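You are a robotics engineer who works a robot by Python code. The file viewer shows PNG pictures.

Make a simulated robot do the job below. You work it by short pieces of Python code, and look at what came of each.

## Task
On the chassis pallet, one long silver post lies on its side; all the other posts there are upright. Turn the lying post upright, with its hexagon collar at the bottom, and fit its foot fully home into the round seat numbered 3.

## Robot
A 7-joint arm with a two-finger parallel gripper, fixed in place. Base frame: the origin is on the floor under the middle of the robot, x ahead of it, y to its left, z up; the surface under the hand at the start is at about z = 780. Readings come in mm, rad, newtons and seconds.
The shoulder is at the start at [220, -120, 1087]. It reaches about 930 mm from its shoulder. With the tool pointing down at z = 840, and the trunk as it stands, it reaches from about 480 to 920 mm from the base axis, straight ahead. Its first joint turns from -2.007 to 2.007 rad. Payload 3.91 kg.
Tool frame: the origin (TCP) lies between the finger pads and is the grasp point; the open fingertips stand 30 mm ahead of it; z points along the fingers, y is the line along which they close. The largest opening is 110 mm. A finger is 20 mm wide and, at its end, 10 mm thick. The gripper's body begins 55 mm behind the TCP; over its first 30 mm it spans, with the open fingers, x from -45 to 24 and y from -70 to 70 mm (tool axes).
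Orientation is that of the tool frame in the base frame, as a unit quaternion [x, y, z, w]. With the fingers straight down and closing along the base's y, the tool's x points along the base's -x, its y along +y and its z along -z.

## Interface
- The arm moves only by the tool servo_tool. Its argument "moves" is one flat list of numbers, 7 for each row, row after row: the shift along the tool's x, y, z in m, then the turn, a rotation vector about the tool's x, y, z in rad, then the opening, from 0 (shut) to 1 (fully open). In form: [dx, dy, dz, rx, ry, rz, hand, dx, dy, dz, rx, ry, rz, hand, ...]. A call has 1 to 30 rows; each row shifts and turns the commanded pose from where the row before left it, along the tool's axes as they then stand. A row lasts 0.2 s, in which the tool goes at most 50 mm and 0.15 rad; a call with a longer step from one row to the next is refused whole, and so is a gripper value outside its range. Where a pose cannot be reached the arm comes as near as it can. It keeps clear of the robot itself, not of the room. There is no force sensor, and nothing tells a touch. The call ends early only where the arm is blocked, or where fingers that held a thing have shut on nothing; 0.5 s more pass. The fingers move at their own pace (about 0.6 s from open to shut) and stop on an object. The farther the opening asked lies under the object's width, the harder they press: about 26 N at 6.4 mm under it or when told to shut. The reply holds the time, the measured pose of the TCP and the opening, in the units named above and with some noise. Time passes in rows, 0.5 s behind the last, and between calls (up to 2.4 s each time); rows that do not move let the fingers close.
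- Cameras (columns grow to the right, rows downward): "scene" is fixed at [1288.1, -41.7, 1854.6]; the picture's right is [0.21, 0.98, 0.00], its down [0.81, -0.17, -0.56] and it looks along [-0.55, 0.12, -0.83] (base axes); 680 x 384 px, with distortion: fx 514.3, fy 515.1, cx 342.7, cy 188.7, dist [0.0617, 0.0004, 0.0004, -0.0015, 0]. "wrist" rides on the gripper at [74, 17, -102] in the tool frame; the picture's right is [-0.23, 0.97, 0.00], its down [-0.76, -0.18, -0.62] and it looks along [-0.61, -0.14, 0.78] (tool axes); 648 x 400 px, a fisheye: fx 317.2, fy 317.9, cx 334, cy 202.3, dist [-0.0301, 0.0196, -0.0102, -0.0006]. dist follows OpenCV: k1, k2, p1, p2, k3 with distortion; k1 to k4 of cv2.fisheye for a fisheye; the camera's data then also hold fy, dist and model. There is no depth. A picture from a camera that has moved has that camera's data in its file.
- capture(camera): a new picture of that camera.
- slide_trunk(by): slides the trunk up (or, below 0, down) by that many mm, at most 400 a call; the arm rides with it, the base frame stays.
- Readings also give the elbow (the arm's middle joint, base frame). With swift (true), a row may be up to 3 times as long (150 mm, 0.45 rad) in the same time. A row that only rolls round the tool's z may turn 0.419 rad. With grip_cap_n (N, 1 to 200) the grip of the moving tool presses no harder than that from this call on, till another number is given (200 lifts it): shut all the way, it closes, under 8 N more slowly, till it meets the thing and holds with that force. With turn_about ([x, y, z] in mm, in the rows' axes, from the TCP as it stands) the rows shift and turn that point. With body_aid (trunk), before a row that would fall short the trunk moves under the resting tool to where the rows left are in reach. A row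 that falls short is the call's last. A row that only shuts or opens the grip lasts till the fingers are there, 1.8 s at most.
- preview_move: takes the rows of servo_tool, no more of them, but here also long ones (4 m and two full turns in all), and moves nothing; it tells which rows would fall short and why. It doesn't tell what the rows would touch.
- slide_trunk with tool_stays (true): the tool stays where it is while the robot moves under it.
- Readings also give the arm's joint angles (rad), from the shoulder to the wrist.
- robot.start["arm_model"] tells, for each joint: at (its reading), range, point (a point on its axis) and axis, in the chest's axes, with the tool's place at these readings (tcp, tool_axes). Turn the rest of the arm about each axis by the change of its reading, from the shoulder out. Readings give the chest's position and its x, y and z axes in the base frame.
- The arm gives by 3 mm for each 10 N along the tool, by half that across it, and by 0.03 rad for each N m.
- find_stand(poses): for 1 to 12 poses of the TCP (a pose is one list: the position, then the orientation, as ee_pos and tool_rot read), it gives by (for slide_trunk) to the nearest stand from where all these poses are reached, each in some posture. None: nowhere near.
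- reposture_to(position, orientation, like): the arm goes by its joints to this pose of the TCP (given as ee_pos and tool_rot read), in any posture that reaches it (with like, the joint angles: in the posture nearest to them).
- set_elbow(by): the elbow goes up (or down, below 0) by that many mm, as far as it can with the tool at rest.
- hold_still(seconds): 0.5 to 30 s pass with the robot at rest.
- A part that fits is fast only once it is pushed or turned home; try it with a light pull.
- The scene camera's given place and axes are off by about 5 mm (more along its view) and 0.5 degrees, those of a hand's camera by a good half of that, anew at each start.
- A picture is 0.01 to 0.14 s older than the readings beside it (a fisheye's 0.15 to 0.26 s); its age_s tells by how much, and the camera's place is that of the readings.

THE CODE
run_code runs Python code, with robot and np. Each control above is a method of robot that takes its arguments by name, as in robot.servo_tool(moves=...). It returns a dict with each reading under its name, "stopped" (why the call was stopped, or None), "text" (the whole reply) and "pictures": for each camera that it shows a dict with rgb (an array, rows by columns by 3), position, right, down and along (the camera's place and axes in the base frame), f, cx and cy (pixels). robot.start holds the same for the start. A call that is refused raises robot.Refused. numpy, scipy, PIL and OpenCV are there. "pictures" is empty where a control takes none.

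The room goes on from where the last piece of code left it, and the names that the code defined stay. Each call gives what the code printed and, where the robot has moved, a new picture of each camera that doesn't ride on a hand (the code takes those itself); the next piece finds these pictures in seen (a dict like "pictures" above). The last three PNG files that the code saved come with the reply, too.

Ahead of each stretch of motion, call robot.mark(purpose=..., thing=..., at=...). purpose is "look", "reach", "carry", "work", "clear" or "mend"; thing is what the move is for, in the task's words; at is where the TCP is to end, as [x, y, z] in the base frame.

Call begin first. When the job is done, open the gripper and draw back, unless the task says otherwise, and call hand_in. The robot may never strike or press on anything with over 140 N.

Request:
begin()

```text
The code runs in /workdir/runs/start0.
t: 0.0
ee_pos: [596.5, 300.2, 1040.4]
tool_rot: [0.0, 1.0, 0.001, -0.001]
gripper_width: 110.2
joint angles: [-0.691, 0.62, 0.23, 1.473, -0.152, 1.068, 0.953]
elbow: [406.3, 47.2, 1375.3]
trunk travel left (down, up): [-662.0, 328.0]
chest position: [221.0, -0.3, 1086.7]
chest axes: [[1.0, 0.0004, -0.0009], [-0.0004, 1.0, -0.0001], [0.0009, 0.0001, 1.0]]
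at 0 s; pictures: scene
```

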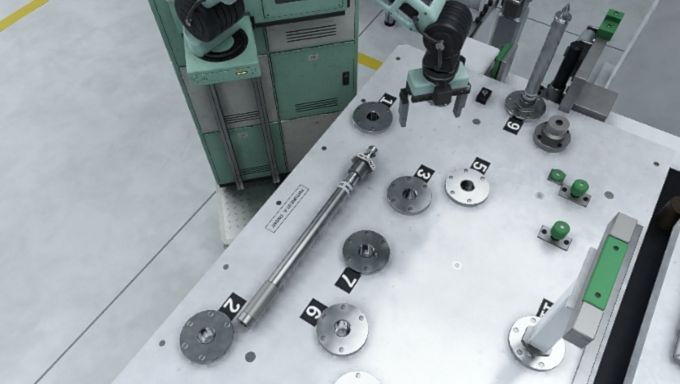

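```python
from PIL import Image
import cv2
print({k:v for k,v in robot.start.items() if k not in('pictures','text')})
s=robot.capture(camera='scene'); w=robot.capture(camera='wrist')
print(s['text']); print(w['text'])
S=s['pictures']['scene'];W=w['pictures']['wrist']
print({k:v for k,v in S.items() if k!='rgb'});print({k:v for k,v in W.items() if k!='rgb'})
Image.fromarray(S['rgb']).resize((2040,1152),Image.LANCZOS).save('s.png')
Image.fromarray(W['rgb']).resize((1620,1000),Image.LANCZOS).save('w.png')
```

```text
{'stopped': None, 't': 0.0, 'ee_pos': [596.5, 300.2, 1040.4], 'tool_rot': [0.0, 1.0, 0.001, -0.001], 'gripper_width': 110.2, 'joint angles': [-0.691, 0.62, 0.23, 1.473, -0.152, 1.068, 0.953], 'elbow': [406.3, 47.2, 1375.3], 'trunk travel left (down, up)': [-662.0, 328.0], 'chest position': [221.0, -0.3, 1086.7], 'chest axes': [[1.0, 0.0004, -0.0009], [-0.0004, 1.0, -0.0001], [0.0009, 0.0001, 1.0]], 'arm_model': {'at': [-0.6915, 0.61924, 0.23021, 1.47219, -0.15237, 1.06762, 0.95347], 'range': [[-1.95477, 1.95477], [-0.31416, 2.70526], [-2.56563, 2.56563], [0.03491, 2.56563], [-2.86234, 2.86234], [-2.00713, 2.00713], [-3.00197, 3.00197]], 'point': [[-0.9, -120.1, -99.6], [-1.0, -120.1, 0.4], [50.1, -77.7, 93.7], [187.1, 47.1, 289.8], [257.2, 135.9, 270.6], [373.9, 300.3, 159.7], [374.0, 300.3, 89.7]], 'axis': [[0.0009, 0.0001, -1.0], [-0.6377, 0.7703, -0.0005], [0.4464, 0.3701, 0.8147], [-0.7641, 0.6315, 0.1318], [0.5074, 0.7145, -0.4817], [-0.8157, 0.5784, -0.0013], [0.0014, -0.0002, -1.0]], 'slides': [False, False, False, False, False, False, False], 'tcp': [374.2, 300.3, -45.3], 'tool_axes': [[-1.0, -0.0004, -0.0014], [-0.0004, 1.0, -0.0002], [0.0014, -0.0002, -1.0]]}}
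taken
taken
{'position': array([1288.1,  -41.7, 1854.6]), 'right': array([0.2094, 0.9778, 0.    ]), 'down': array([ 0.8097, -0.1734, -0.5607]), 'along': array([-0.5482,  0.1174, -0.828 ]), 'f': 514.3, 'cx': 342.7, 'cy': 188.7, 'fy': 515.1, 'dist': array([ 0.0617,  0.0004,  0.0004, -0.0015,  0.    ]), 'model': 'radial', 'age_s': 0.03}
{'position': array([ 521. ,  317.2, 1143.9]), 'right': array([ 2.257e-01,  9.742e-01, -2.000e-04]), 'down': array([ 0.7616, -0.1763,  0.6235]), 'along': array([ 0.6074, -0.141 , -0.7818]), 'f': 317.2, 'cx': 334.0, 'cy': 202.3, 'fy': 317.9, 'dist': array([-0.0301,  0.0196, -0.0102, -0.0006]), 'model': 'fisheye', 'age_s': 0.235}
at 0 s; pictures: w.png
```

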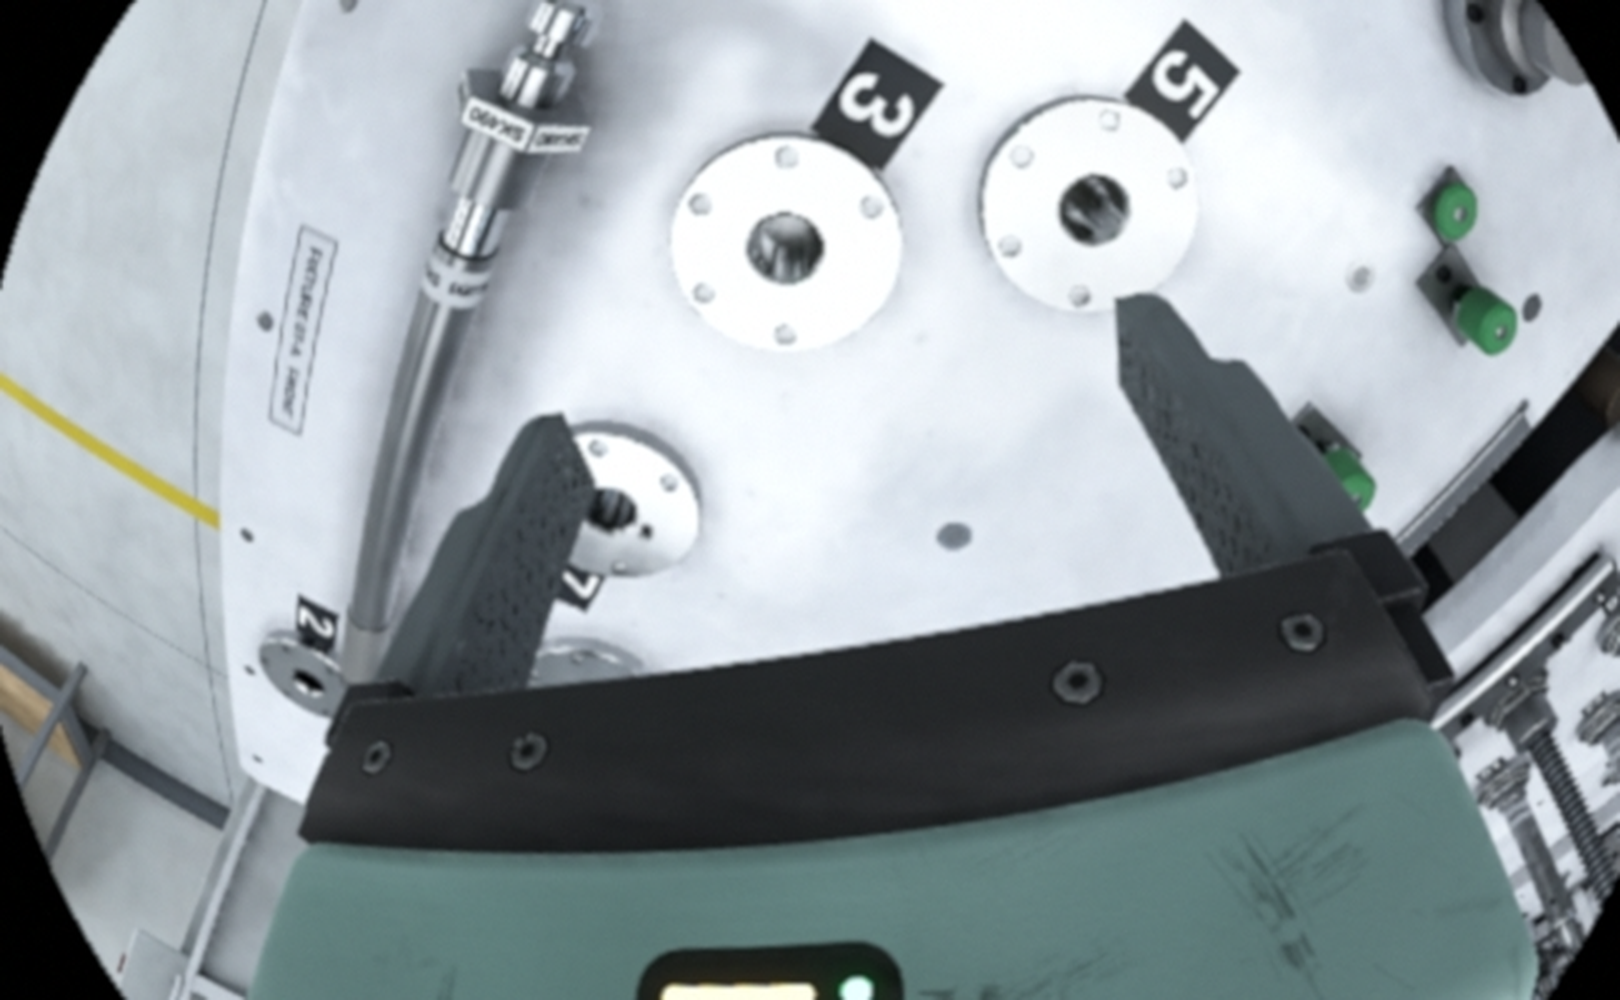

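View /workdir/runs/start0/s.png

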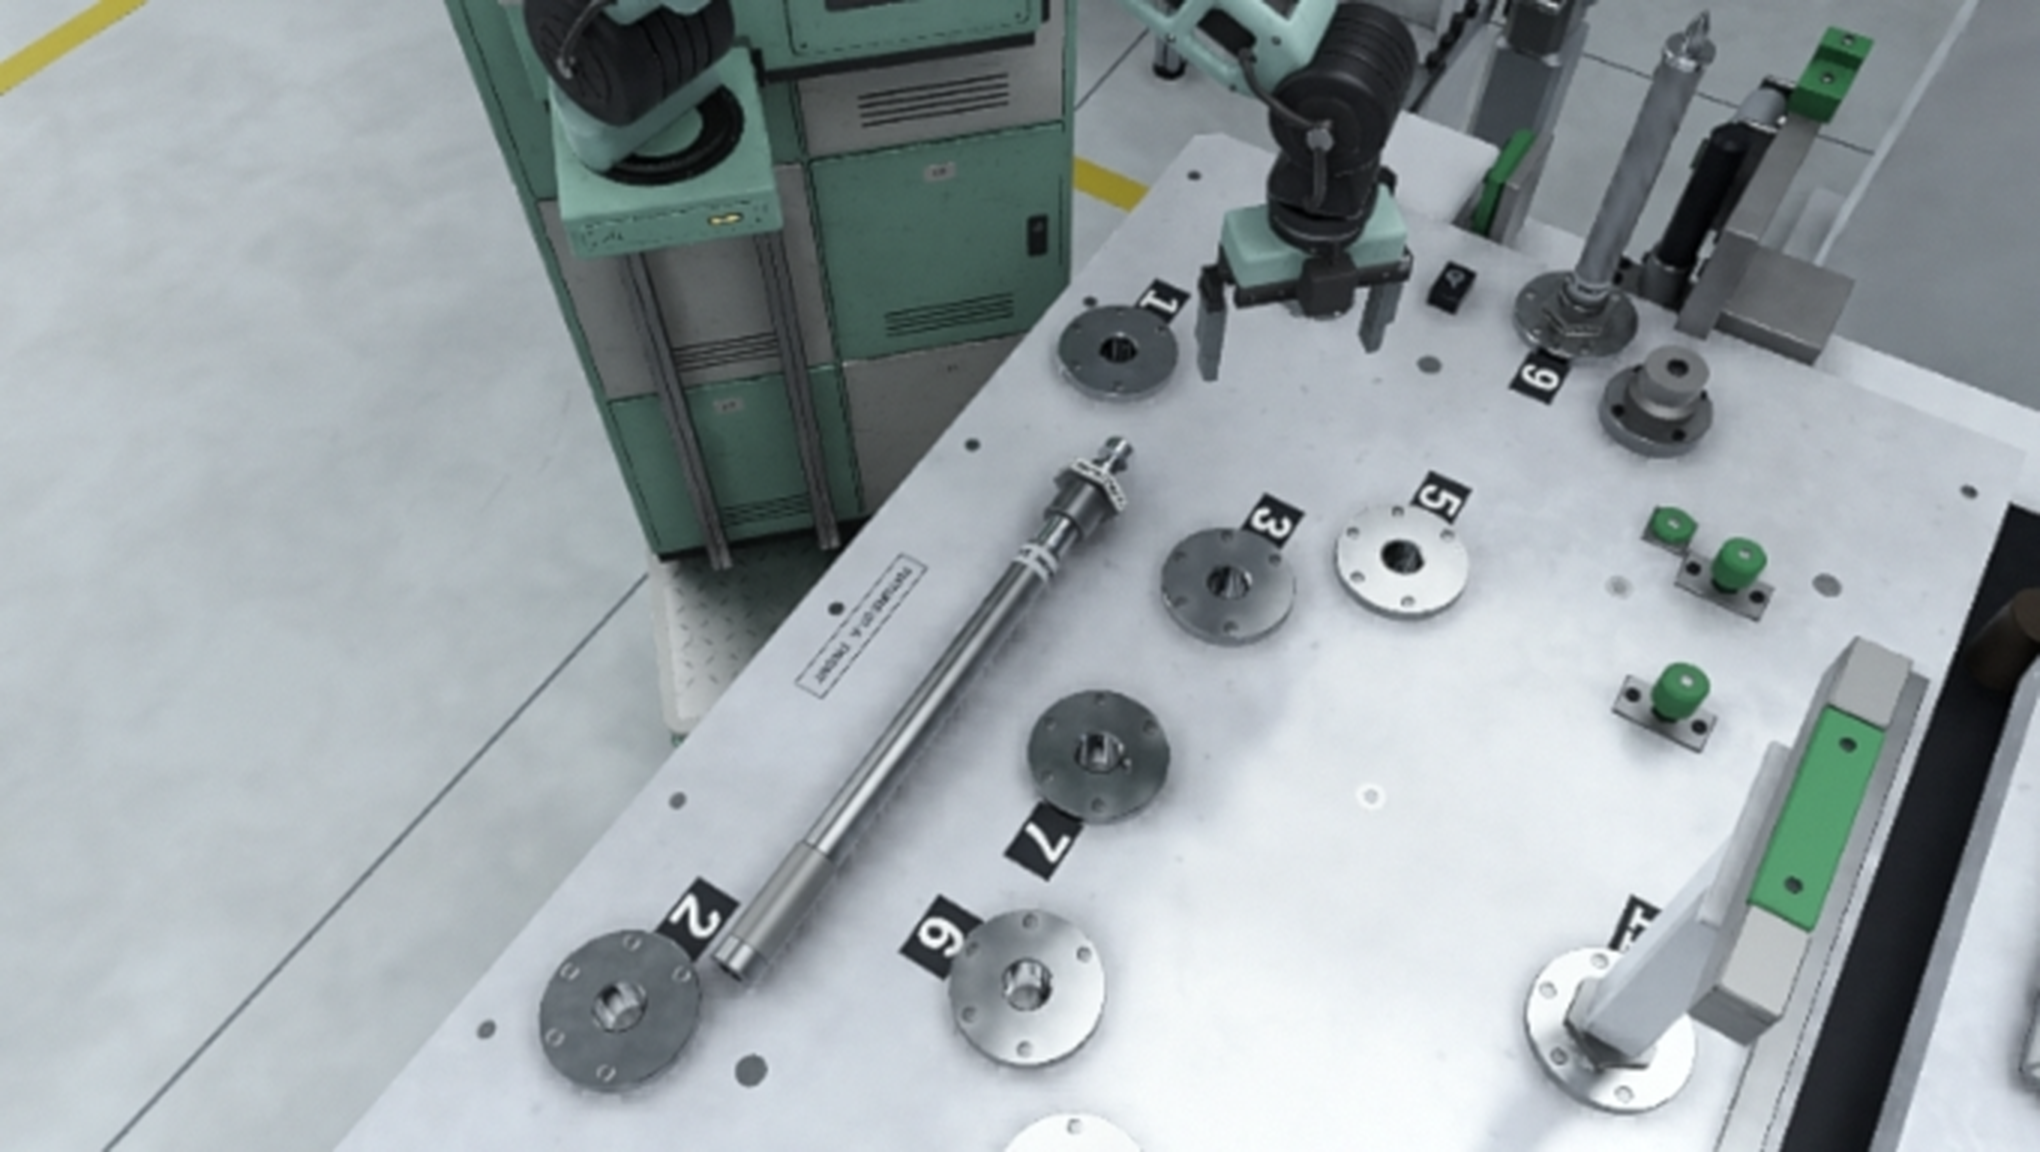

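```python
from scipy.spatial.transform import Rotation as Rot
from scipy.optimize import least_squares
def K(c): return np.array([[c['f'],0,c['cx']],[0,c['fy'],c['cy']],[0,0,1.]])
def Rc(c): return np.array([c['right'],c['down'],c['along']]).T
def ray(c,uv):
    uv=np.array(uv,float).reshape(-1,1,2)
    if c['model']=='fisheye': n=cv2.fisheye.undistortPoints(uv,K(c),np.array(c['dist']))
    else: n=cv2.undistortPoints(uv,K(c),np.array(c['dist']))
    n=n.reshape(-1,2); d=np.c_[n,np.ones(len(n))]@Rc(c).T
    return d/np.linalg.norm(d,axis=1)[:,None]
def proj(c,P):
    P=np.array(P,float).reshape(-1,3); q=(P-c['position'])@Rc(c)
    if c['model']=='fisheye':
        r=np.hypot(q[:,0],q[:,1]); th=np.arctan2(r,q[:,2]); k=c['dist']
        td=th*(1+k[0]*th**2+k[1]*th**4+k[2]*th**6+k[3]*th**8)
        return np.c_[c['f']*td*q[:,0]/np.maximum(r,1e-9)+c['cx'],c['fy']*td*q[:,1]/np.maximum(r,1e-9)+c['cy']]
    return cv2.projectPoints(q.reshape(-1,1,3),np.zeros(3),np.zeros(3),K(c),np.array(c['dist']))[0].reshape(-1,2)
def onz(c,uv,z):
    d=ray(c,uv); return c['position']+d*((z-c['position'][2])/d[:,2])[:,None]
def tri(*obs):
    A=np.zeros((3,3));b=np.zeros(3);L=[]
    for c,uv in obs:
        d=ray(c,uv)[0];M=np.eye(3)-np.outer(d,d);A+=M;b+=M@c['position'];L.append((M,c['position']))
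    p=np.linalg.solve(A,b);return p,[round(float(np.linalg.norm(M@(p-o))),1) for M,o in L]
def avg(cam,n=8):
    ps=[robot.capture(camera=cam)['pictures'][cam] for i in range(n)]
    c=dict(ps[-1]);c['rgb']=np.mean([p['rgb'].astype(float) for p in ps],0).round().astype(np.uint8)
    for k in('position','right','down','along'): c[k]=np.mean([p[k] for p in ps],0)
    return c
def crop(c,box,sc,name,pts=None,grid=10):
    x0,y0,x1,y1=box
    im=cv2.resize(np.ascontiguousarray(c['rgb'][y0:y1,x0:x1]),None,fx=sc,fy=sc,interpolation=cv2.INTER_CUBIC)
    if grid:
        for x in range((x0//grid+1)*grid,x1,grid):
            X=int((x-x0+.5)*sc);cv2.line(im,(X,0),(X,8),(255,0,0),1);cv2.putText(im,str(x),(X-12,20),0,.4,(255,0,0),1)
        for y in range((y0//grid+1)*grid,y1,grid):
            Y=int((y-y0+.5)*sc);cv2.line(im,(0,Y),(8,Y),(255,0,0),1);cv2.putText(im,str(y),(10,Y+4),0,.4,(255,0,0),1)
    if pts is not None:
        for u,v in pts:
            cv2.circle(im,(int(round((u-x0+.5)*sc-.5)),int(round((v-y0+.5)*sc-.5))),1,(255,0,0),-1)
    Image.fromarray(im).save(name)
S0=avg('scene',12);W0=avg('wrist',12)
print(W0['position'],Rc(W0))
crop(S0,(325,135,445,225),12,'a.png');crop(W0,(160,0,380,150),7,'b.png');crop(S0,(225,250,305,340),12,'c.png')
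```

```text
[ 521.   317.2 1143.9] [[ 2.257e-01  7.616e-01  6.074e-01]
 [ 9.742e-01 -1.763e-01 -1.410e-01]
 [-2.000e-04  6.235e-01 -7.818e-01]]
at 0 s; pictures: a.png, b.png, c.png
```

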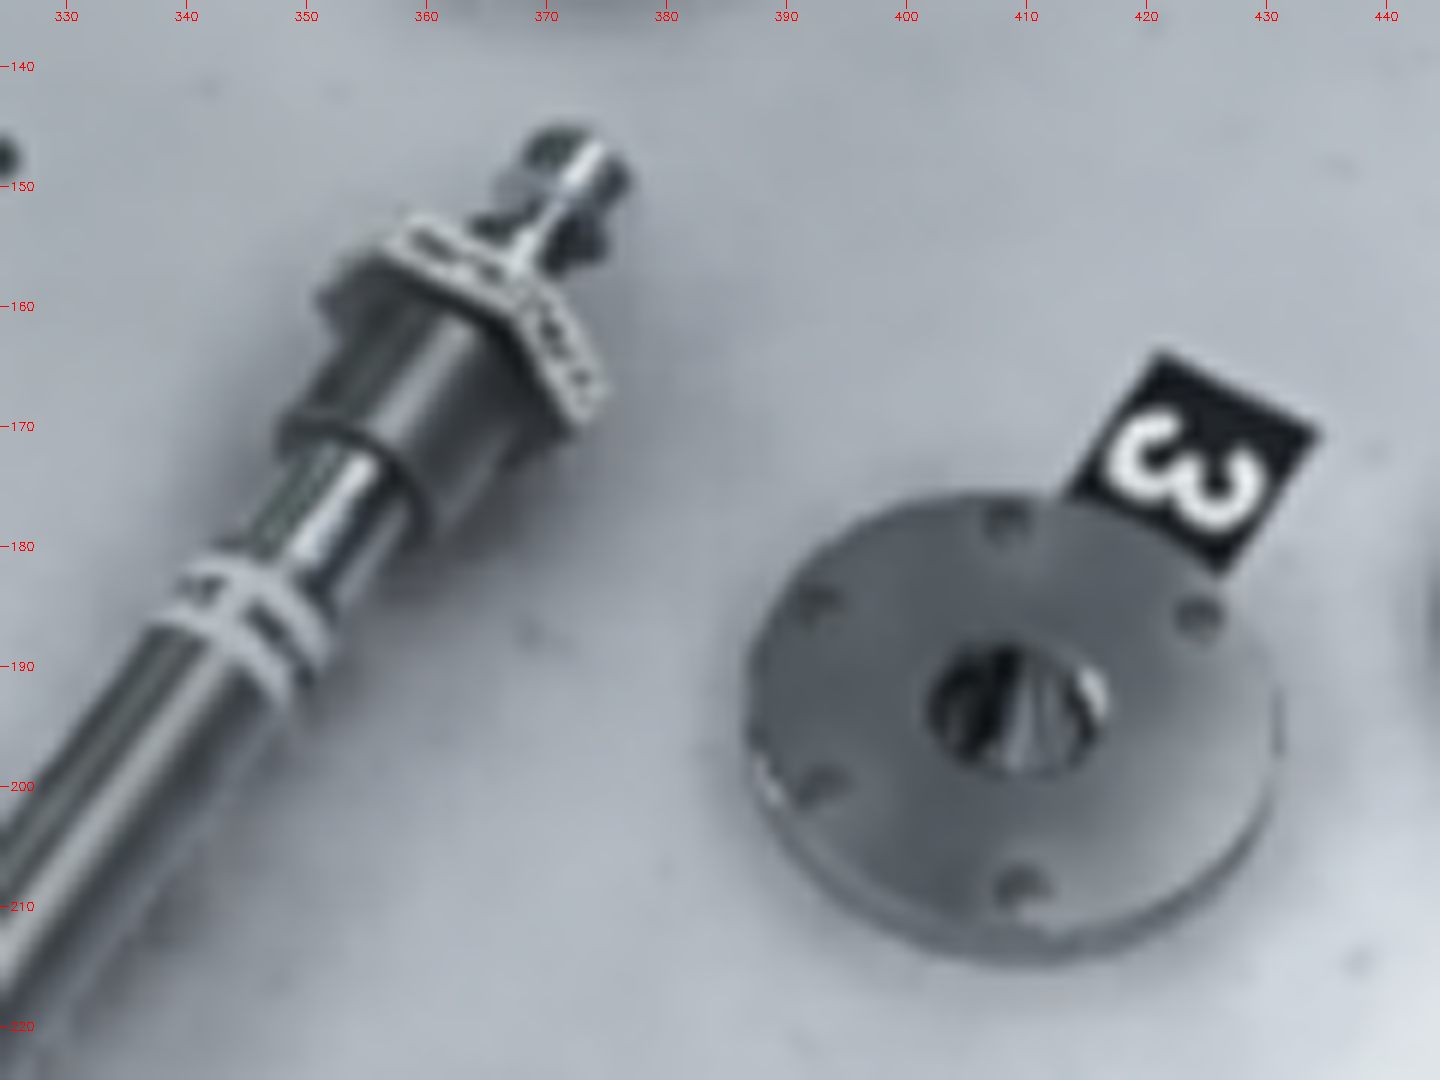

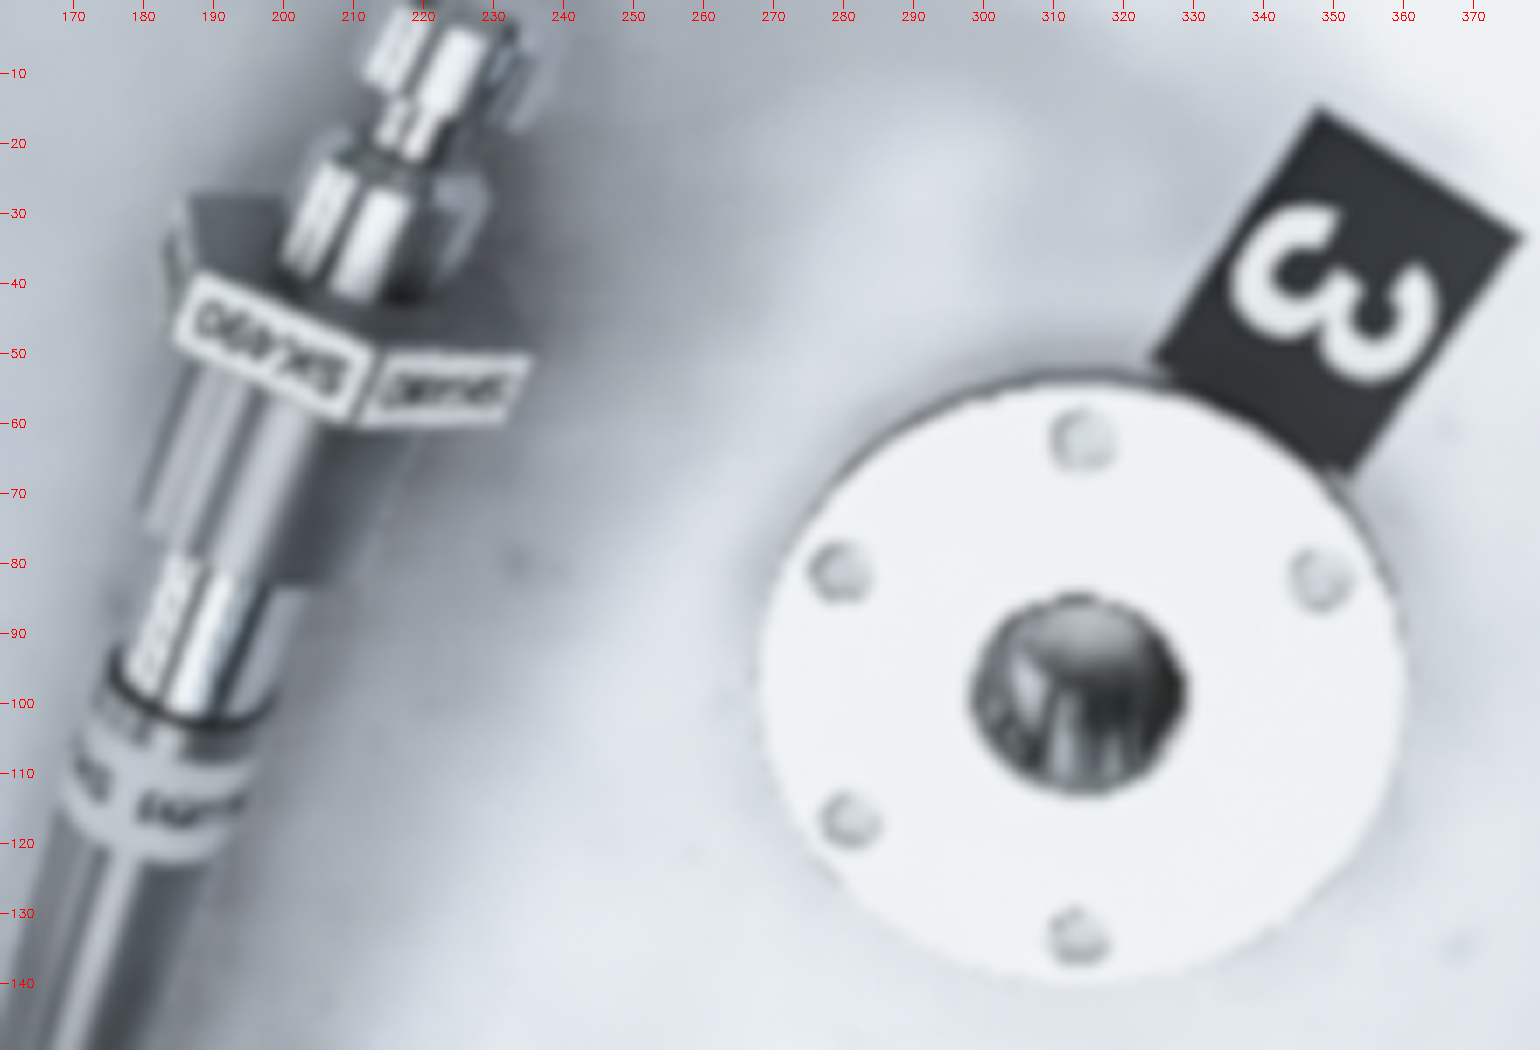

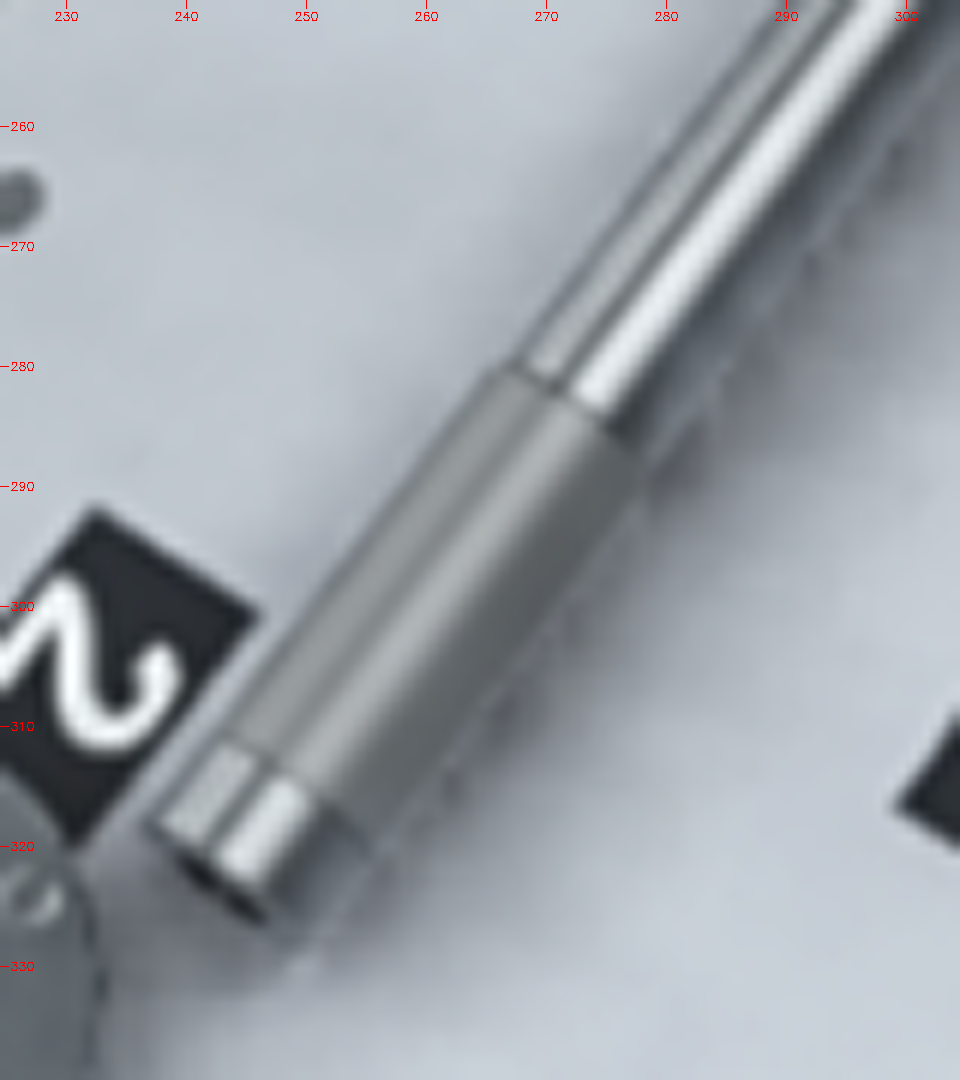

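```python
sp=[(408.5,178.1),(424.3,185.9),(392.4,184.8),(392.8,200.1),(409.7,208.7),(409.2,193.8),(421.2,163.6),(434.7,170.6),(426.5,182.6),(412.9,175.6)]
wp=[(314.1,62.4),(348.2,82.2),(279.5,81.1),(280.9,116.6),(313.6,133.2),(313.6,98.8),(347.9,14.2),(377.5,33.2),(352.2,67.9),(323.5,50.6)]
np.set_printoptions(precision=3,suppress=True,linewidth=150)
for a,b in zip(sp,wp): print(tri((S0,a),(W0,b)))
def ortho(c,z,xr,yr,sc,name):
    xs=np.arange(xr[0],xr[1],1/sc);ys=np.arange(yr[0],yr[1],1/sc)
    X,Y=np.meshgrid(xs,ys,indexing='ij');P=np.c_[X.ravel(),Y.ravel(),np.full(X.size,z)]
    if c['model']=='fisheye': uv=proj(c,P)
    else:
        q=(P-c['position'])@Rc(c);x=q[:,0]/q[:,2];y=q[:,1]/q[:,2];r2=x*x+y*y;k1,k2,p1,p2,k3=c['dist']
        f=1+k1*r2+k2*r2**2;uv=np.c_[c['f']*(x*f+2*p1*x*y+p2*(r2+2*x*x))+c['cx'],c['fy']*(y*f+p1*(r2+2*y*y)+2*p2*x*y)+c['cy']]
    uv=uv.reshape(X.shape+(2,)).astype(np.float32)
    im=cv2.remap(c['rgb'],uv[...,0],uv[...,1],cv2.INTER_CUBIC)
    for x in range(int(np.ceil(xr[0]/50))*50,xr[1],50):
        r=int((x-xr[0])*sc);cv2.line(im,(0,r),(12,r),(255,0,0),1);cv2.putText(im,'x%d'%x,(14,r+4),0,.45,(255,0,0),1)
    for y in range(int(np.ceil(yr[0]/50))*50,yr[1],50):
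        r=int((y-yr[0])*sc);cv2.line(im,(r,0),(r,12),(255,0,0),1);cv2.putText(im,'y%d'%y,(r-15,26),0,.45,(255,0,0),1)
    Image.fromarray(im).save(name)
ortho(S0,780,(200,1050),(-300,850),1.4,'a.png');ortho(W0,780,(350,1050),(-300,750),1.4,'b.png')
```

```text
(array([594.023, 276.902, 800.663]), [1.2, 1.2])
(array([625.154, 308.187, 801.254]), [0.9, 0.9])
(array([605.114, 233.003, 799.579]), [2.0, 2.0])
(array([648.396, 221.796, 799.04 ]), [1.4, 1.4])
(array([679.93 , 254.51 , 798.568]), [0.5, 0.5])
(array([637.367, 265.716, 797.259]), [0.4, 0.4])
(array([550.141, 324.514, 790.785]), [1.0, 1.0])
(array([577.939, 351.767, 789.796]), [0.7, 0.7])
(array([611.957, 317.358, 794.427]), [0.6, 0.6])
(array([584.797, 290.583, 795.168]), [0.0, 0.0])
at 0 s; pictures: a.png, b.png
```

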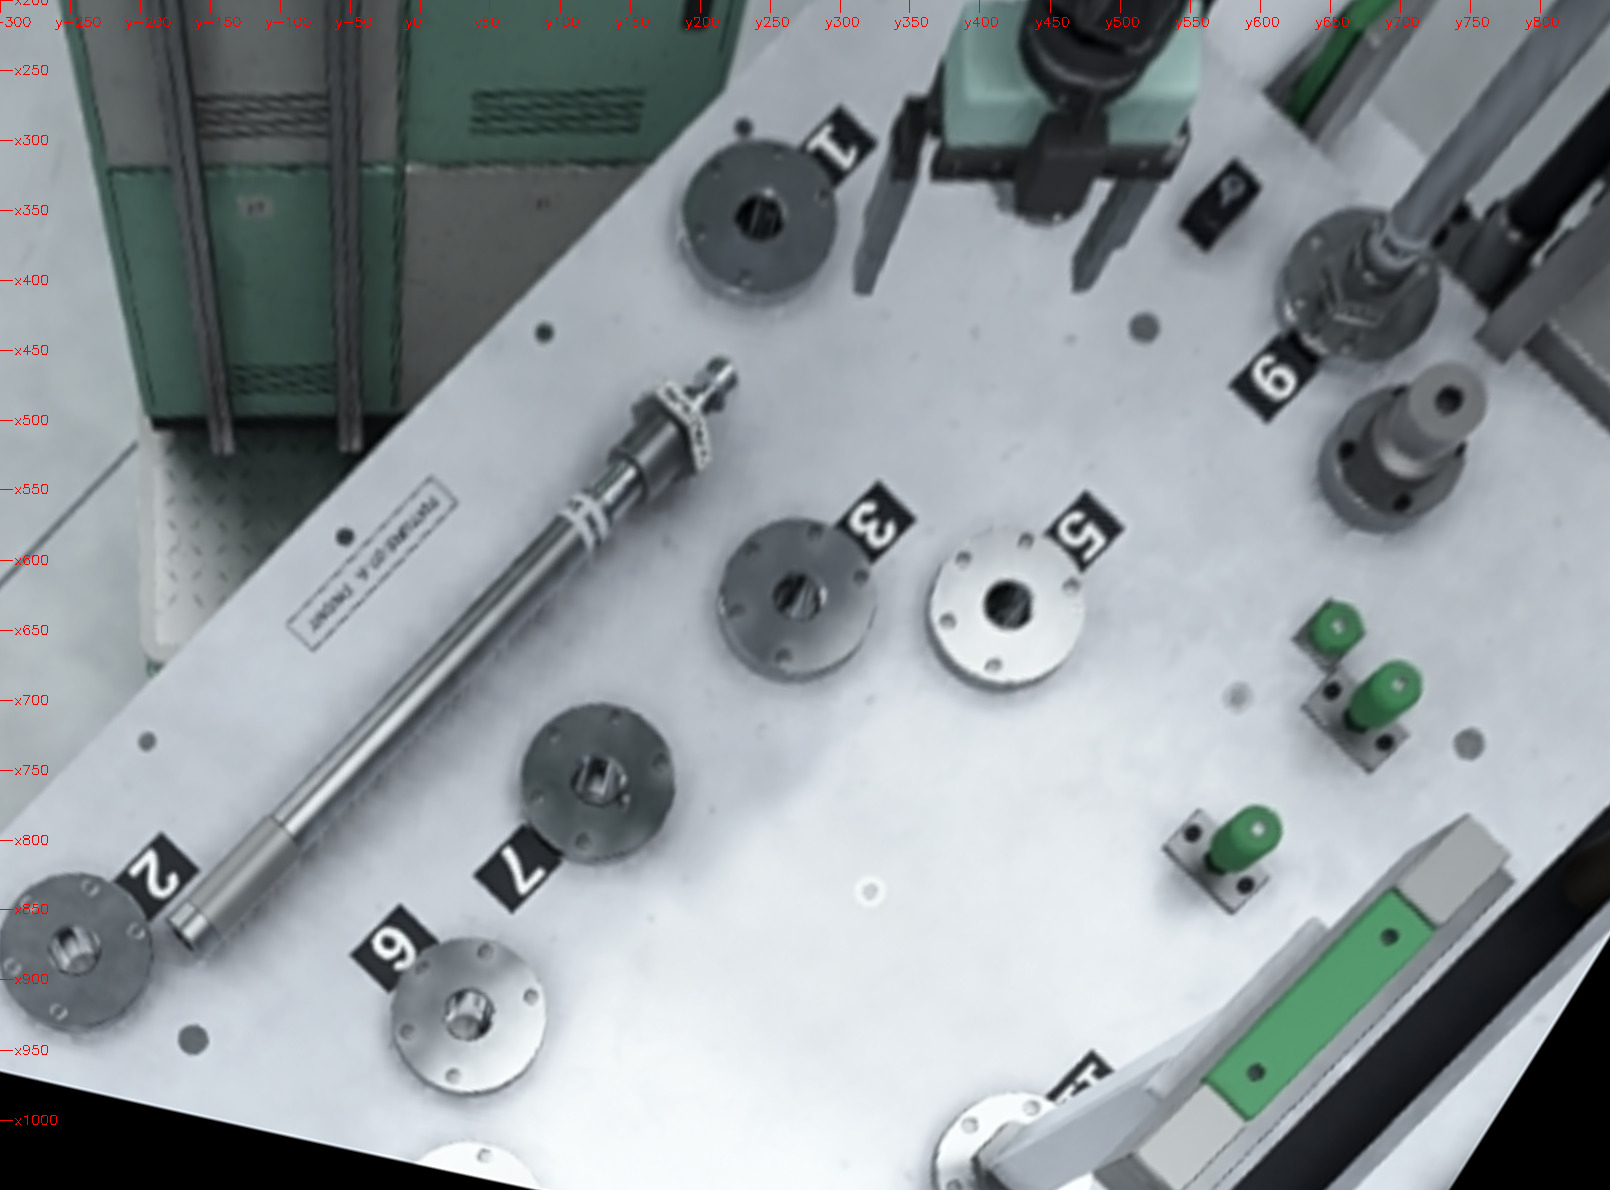

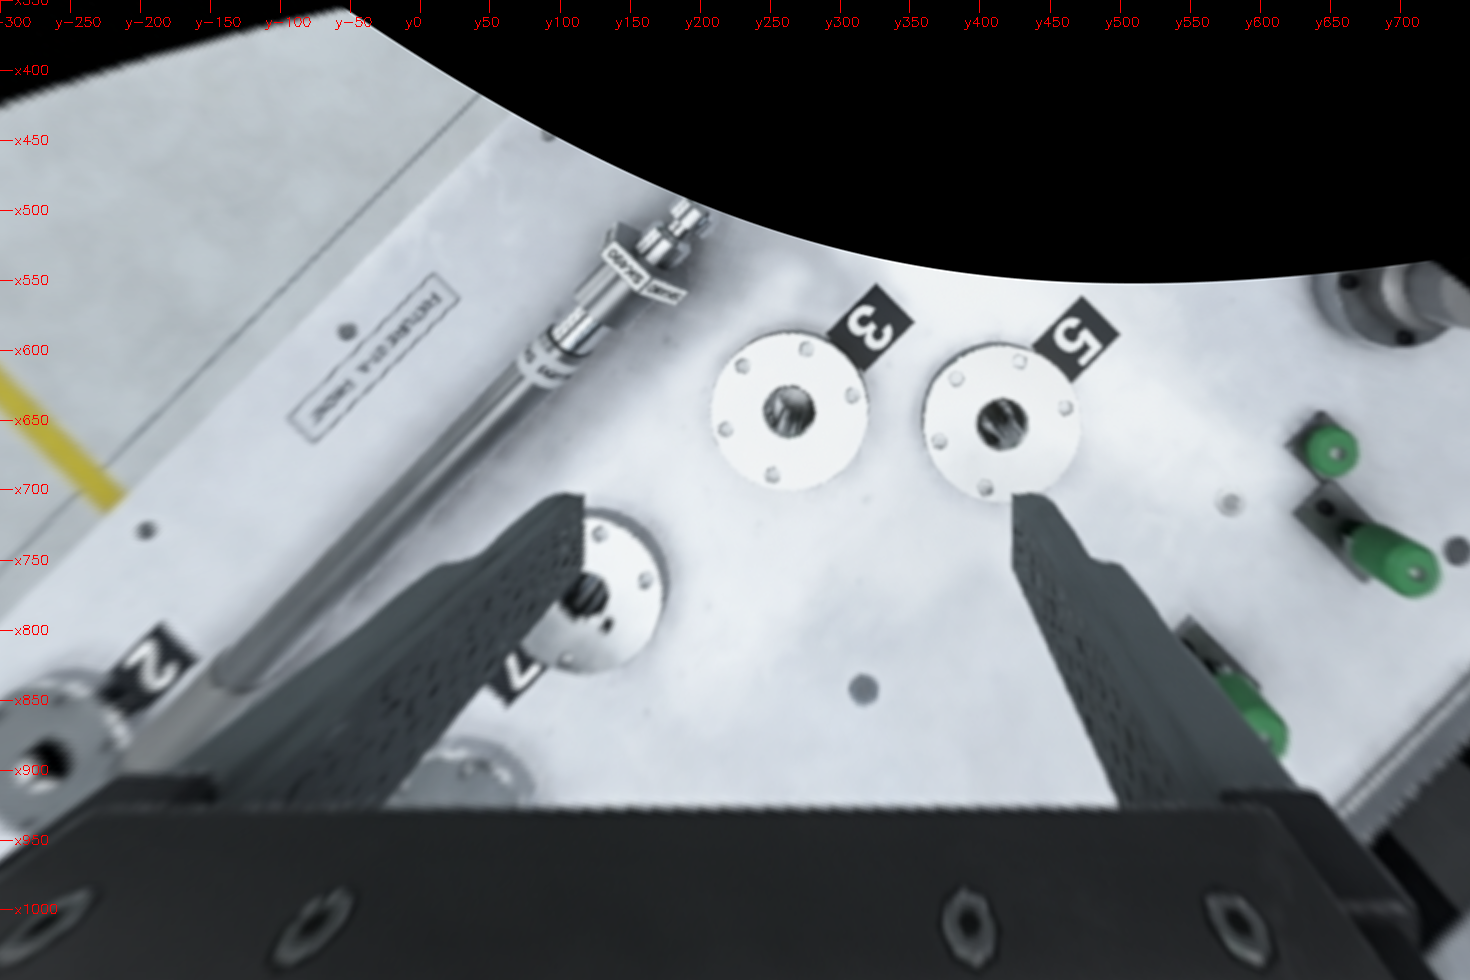

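```python
def pose(r): return np.array(r['ee_pos'],float),Rot.from_quat(r['tool_rot']).as_matrix()
p0,R0=pose(robot.start)
tips=np.array([[x,y,30] for x in(-10,10) for y in(-55,55,-65,65)])
crop(S0,(385,40,485,140),12,'a.png',proj(S0,p0+tips@R0.T))
crop(W0,(170,100,520,290),5,'b.png',proj(W0,p0+tips@R0.T))
crop(S0,(490,0,600,150),8,'c.png')
print(R0.T@(W0['position']-p0),R0.T@Rc(W0))
print(s.keys())
```

```text
[  75.707   17.207 -103.315] [[-0.226 -0.76  -0.609]
 [ 0.974 -0.175 -0.143]
 [ 0.002 -0.625  0.78 ]]
dict_keys(['stopped', 'text', 'taken', 'pictures'])
at 0 s; pictures: a.png, b.png, c.png
```

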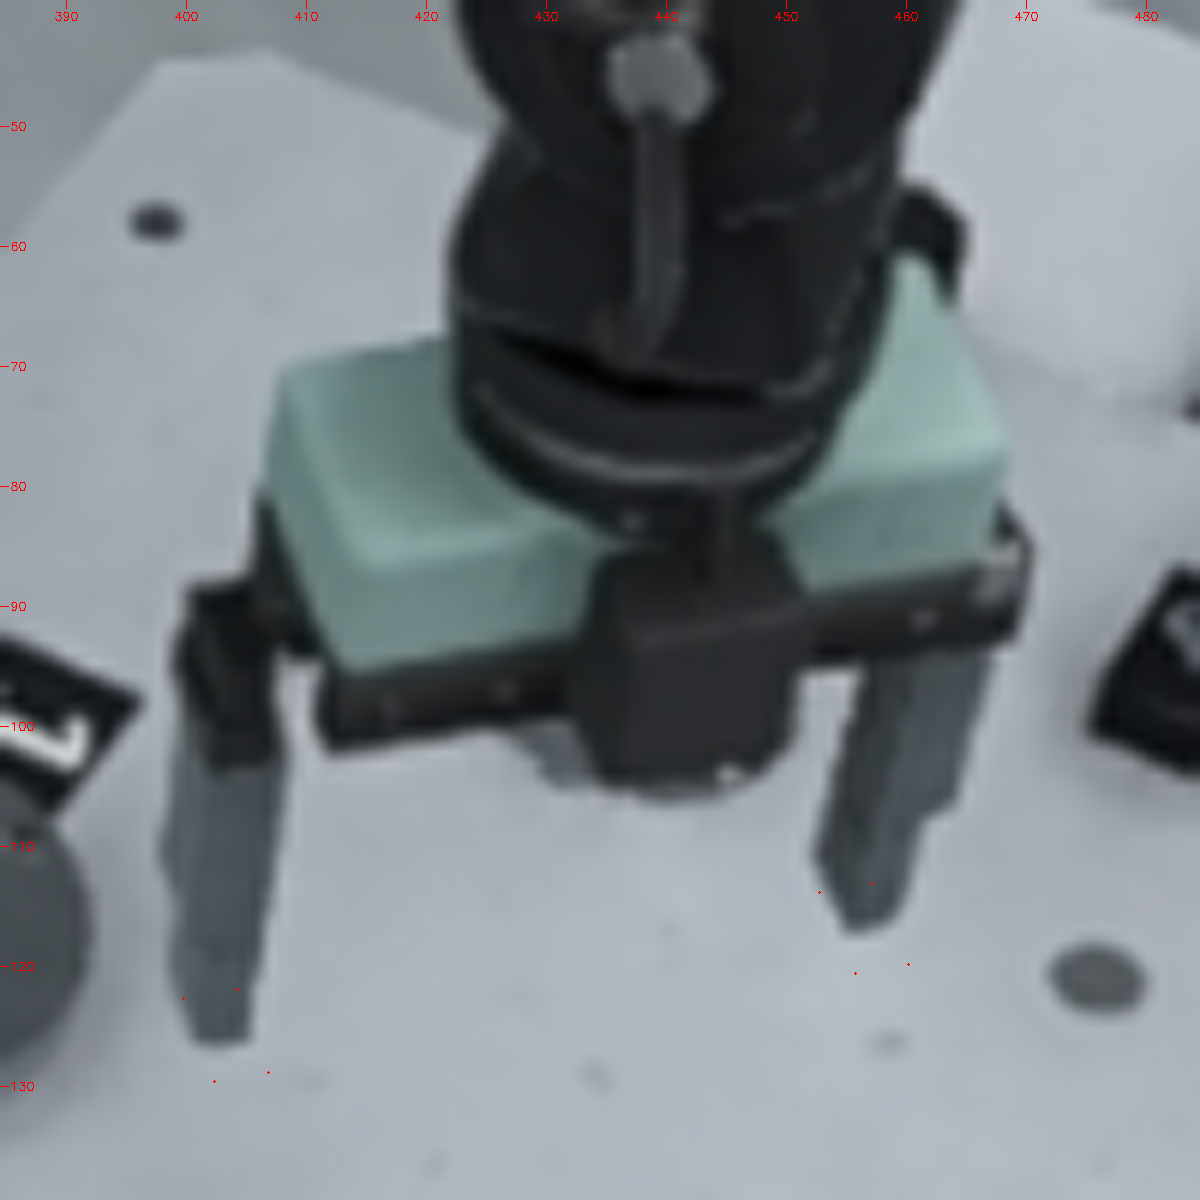

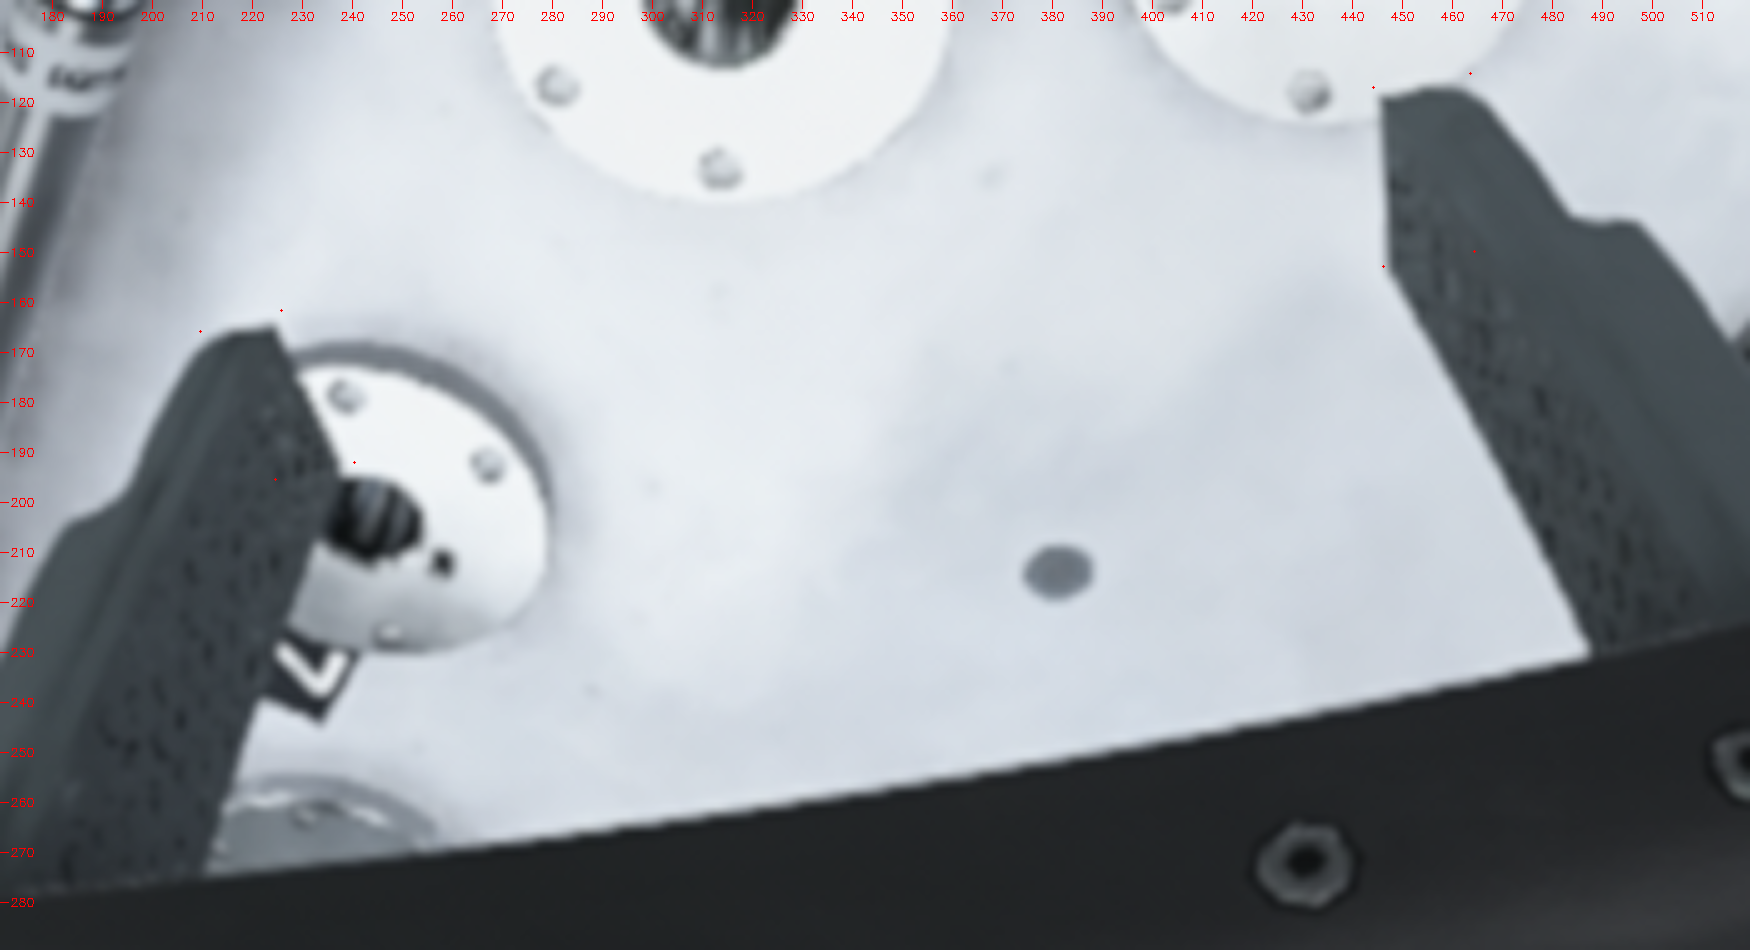

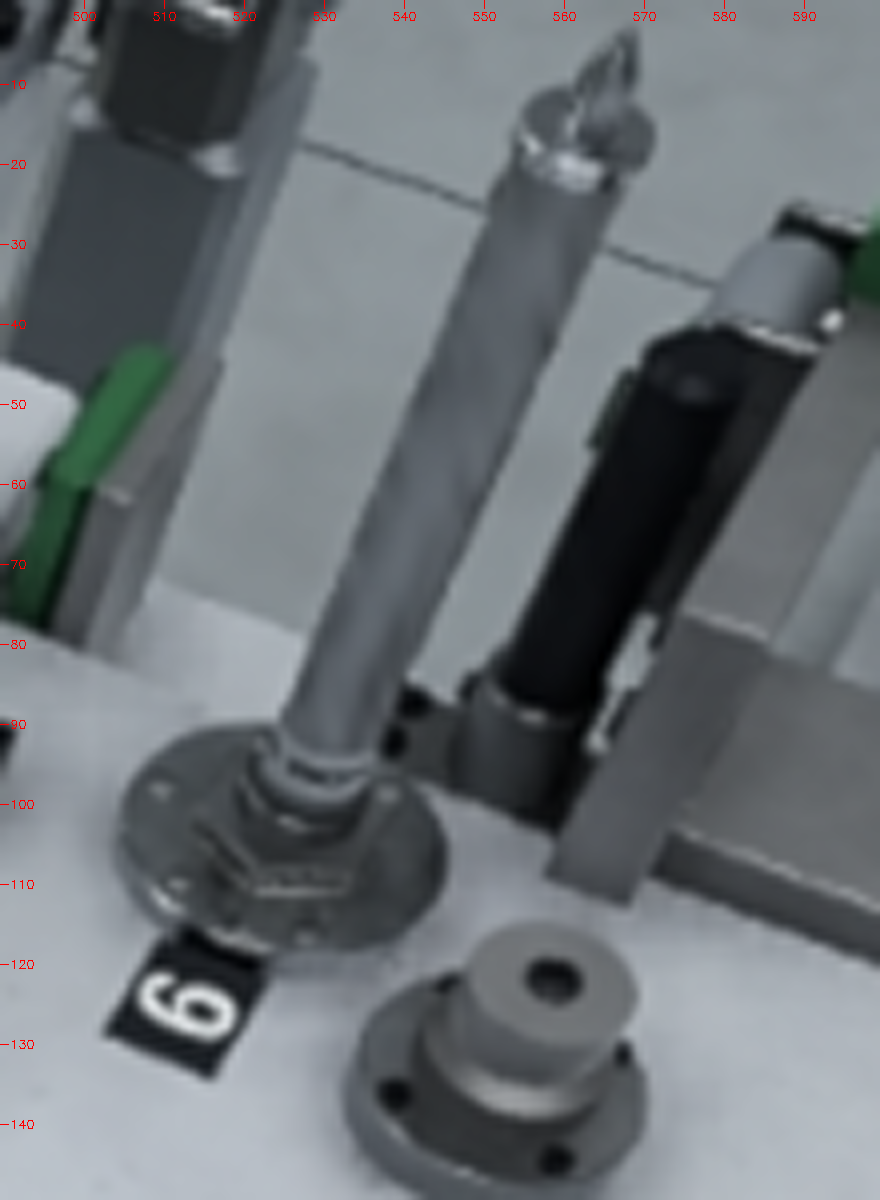

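```python
from scipy import ndimage as ndi
def gray(c):
    if 'g' not in c: c['g']=c['rgb'].astype(np.float32).mean(2)
    return c['g']
def samp(c,P):
    uv=proj(c,P.reshape(-1,3));return ndi.map_coordinates(gray(c),[uv[:,1],uv[:,0]],order=1,mode='nearest').reshape(P.shape[:-1])
def blob(c,xy,z,r,sign=-1):
    xy=np.array(xy,float)
    for it in range(4):
        g=np.arange(-r,r+.01,.25);X,Y=np.meshgrid(g,g,indexing='ij')
        I=sign*samp(c,np.stack([X+xy[0],Y+xy[1],X*0+z],-1));rr=np.hypot(X,Y)
        bg=np.median(I[(rr>r*.85)&(rr<r)]);pk=np.percentile(I[rr<r*.7],95)
        w=np.clip((I-bg)/(pk-bg)-.3,0,.4)*(rr<r)
        xy=xy+[(w*X).sum()/w.sum(),(w*Y).sum()/w.sum()]
    return proj(c,[*xy,z])[0]
obs=[] # (view, name, uv, sigma)
dots={'d2':((583,-54),(587,-52),13),'d3':((729,-195),(729,-195),13),'d5':((731,749),(744,741),20)}
for n,(a,b,r) in dots.items():
    obs+= [('S',n,blob(S0,a,780,r),.15),('W0',n,blob(W0,b,780,r),.2)]
obs+=[('S','d4',blob(S0,(836,321),780,8),.25),('W0','d4',blob(W0,(842,317),780,20),.15)]
obs+=[('S','d6',blob(S0,(697,584),780,18),.3),('W0','d6',blob(W0,(710,578),780,18),.3)]
obs+=[('S','d1',blob(S0,(437,88),780,13),.15)]
for i,(a,b) in enumerate(zip(sp,wp)):
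    n=['b30','b31','b32','b33','b34','c3','l30','l31','l32','l33'][i]
    if i<8: obs+=[('S',n,np.array(a),.5 if i<5 else .3),('W0',n,np.array(b),.4)]
for o in obs:print(o)
crop(S0,(440,150,500,210),14,'a.png',[o[2] for o in obs if o[0]=='S']);crop(W0,(385,0,505,130),8,'b.png');crop(S0,(255,175,400,300),9,'c.png',[o[2] for o in obs if o[0]=='S'])
```

```text
('S', 'd2', array([278.297, 202.424]), 0.15)
('W0', 'd2', array([105.855, 128.288]), 0.2)
('S', 'd3', array([225.455, 266.439]), 0.15)
('W0', 'd3', array([ 98.298, 213.719]), 0.2)
('S', 'd5', array([608.546, 194.615]), 0.15)
('W0', 'd5', array([609.577, 124.47 ]), 0.2)
('S', 'd4', array([456.604, 264.907]), 0.25)
('W0', 'd4', array([381.276, 214.002]), 0.15)
('S', 'd6', array([539.241, 194.999]), 0.3)
('W0', 'd6', array([543.696, 111.474]), 0.3)
('S', 'd1', array([323.642, 147.823]), 0.15)
('S', 'b30', array([408.5, 178.1]), 0.5)
('W0', 'b30', array([314.1,  62.4]), 0.4)
('S', 'b31', array([424.3, 185.9]), 0.5)
('W0', 'b31', array([348.2,  82.2]), 0.4)
('S', 'b32', array([392.4, 184.8]), 0.5)
('W0', 'b32', array([279.5,  81.1]), 0.4)
('S', 'b33', array([392.8, 200.1]), 0.5)
('W0', 'b33', array([280.9, 116.6]), 0.4)
('S', 'b34', array([409.7, 208.7]), 0.5)
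('W0', 'b34', array([313.6, 133.2]), 0.4)
('S', 'c3', array([409.2, 193.8]), 0.3)
('W0', 'c3', array([313.6,  98.8]), 0.4)
('S', 'l30', array([421.2, 163.6]), 0.3)
('W0', 'l30', array([347.9,  14.2]), 0.4)
('S', 'l31', array([434.7, 170.6]), 0.3)
('W0', 'l31', array([377.5,  33.2]), 0.4)
at 0 s; pictures: a.png, b.png, c.png
```

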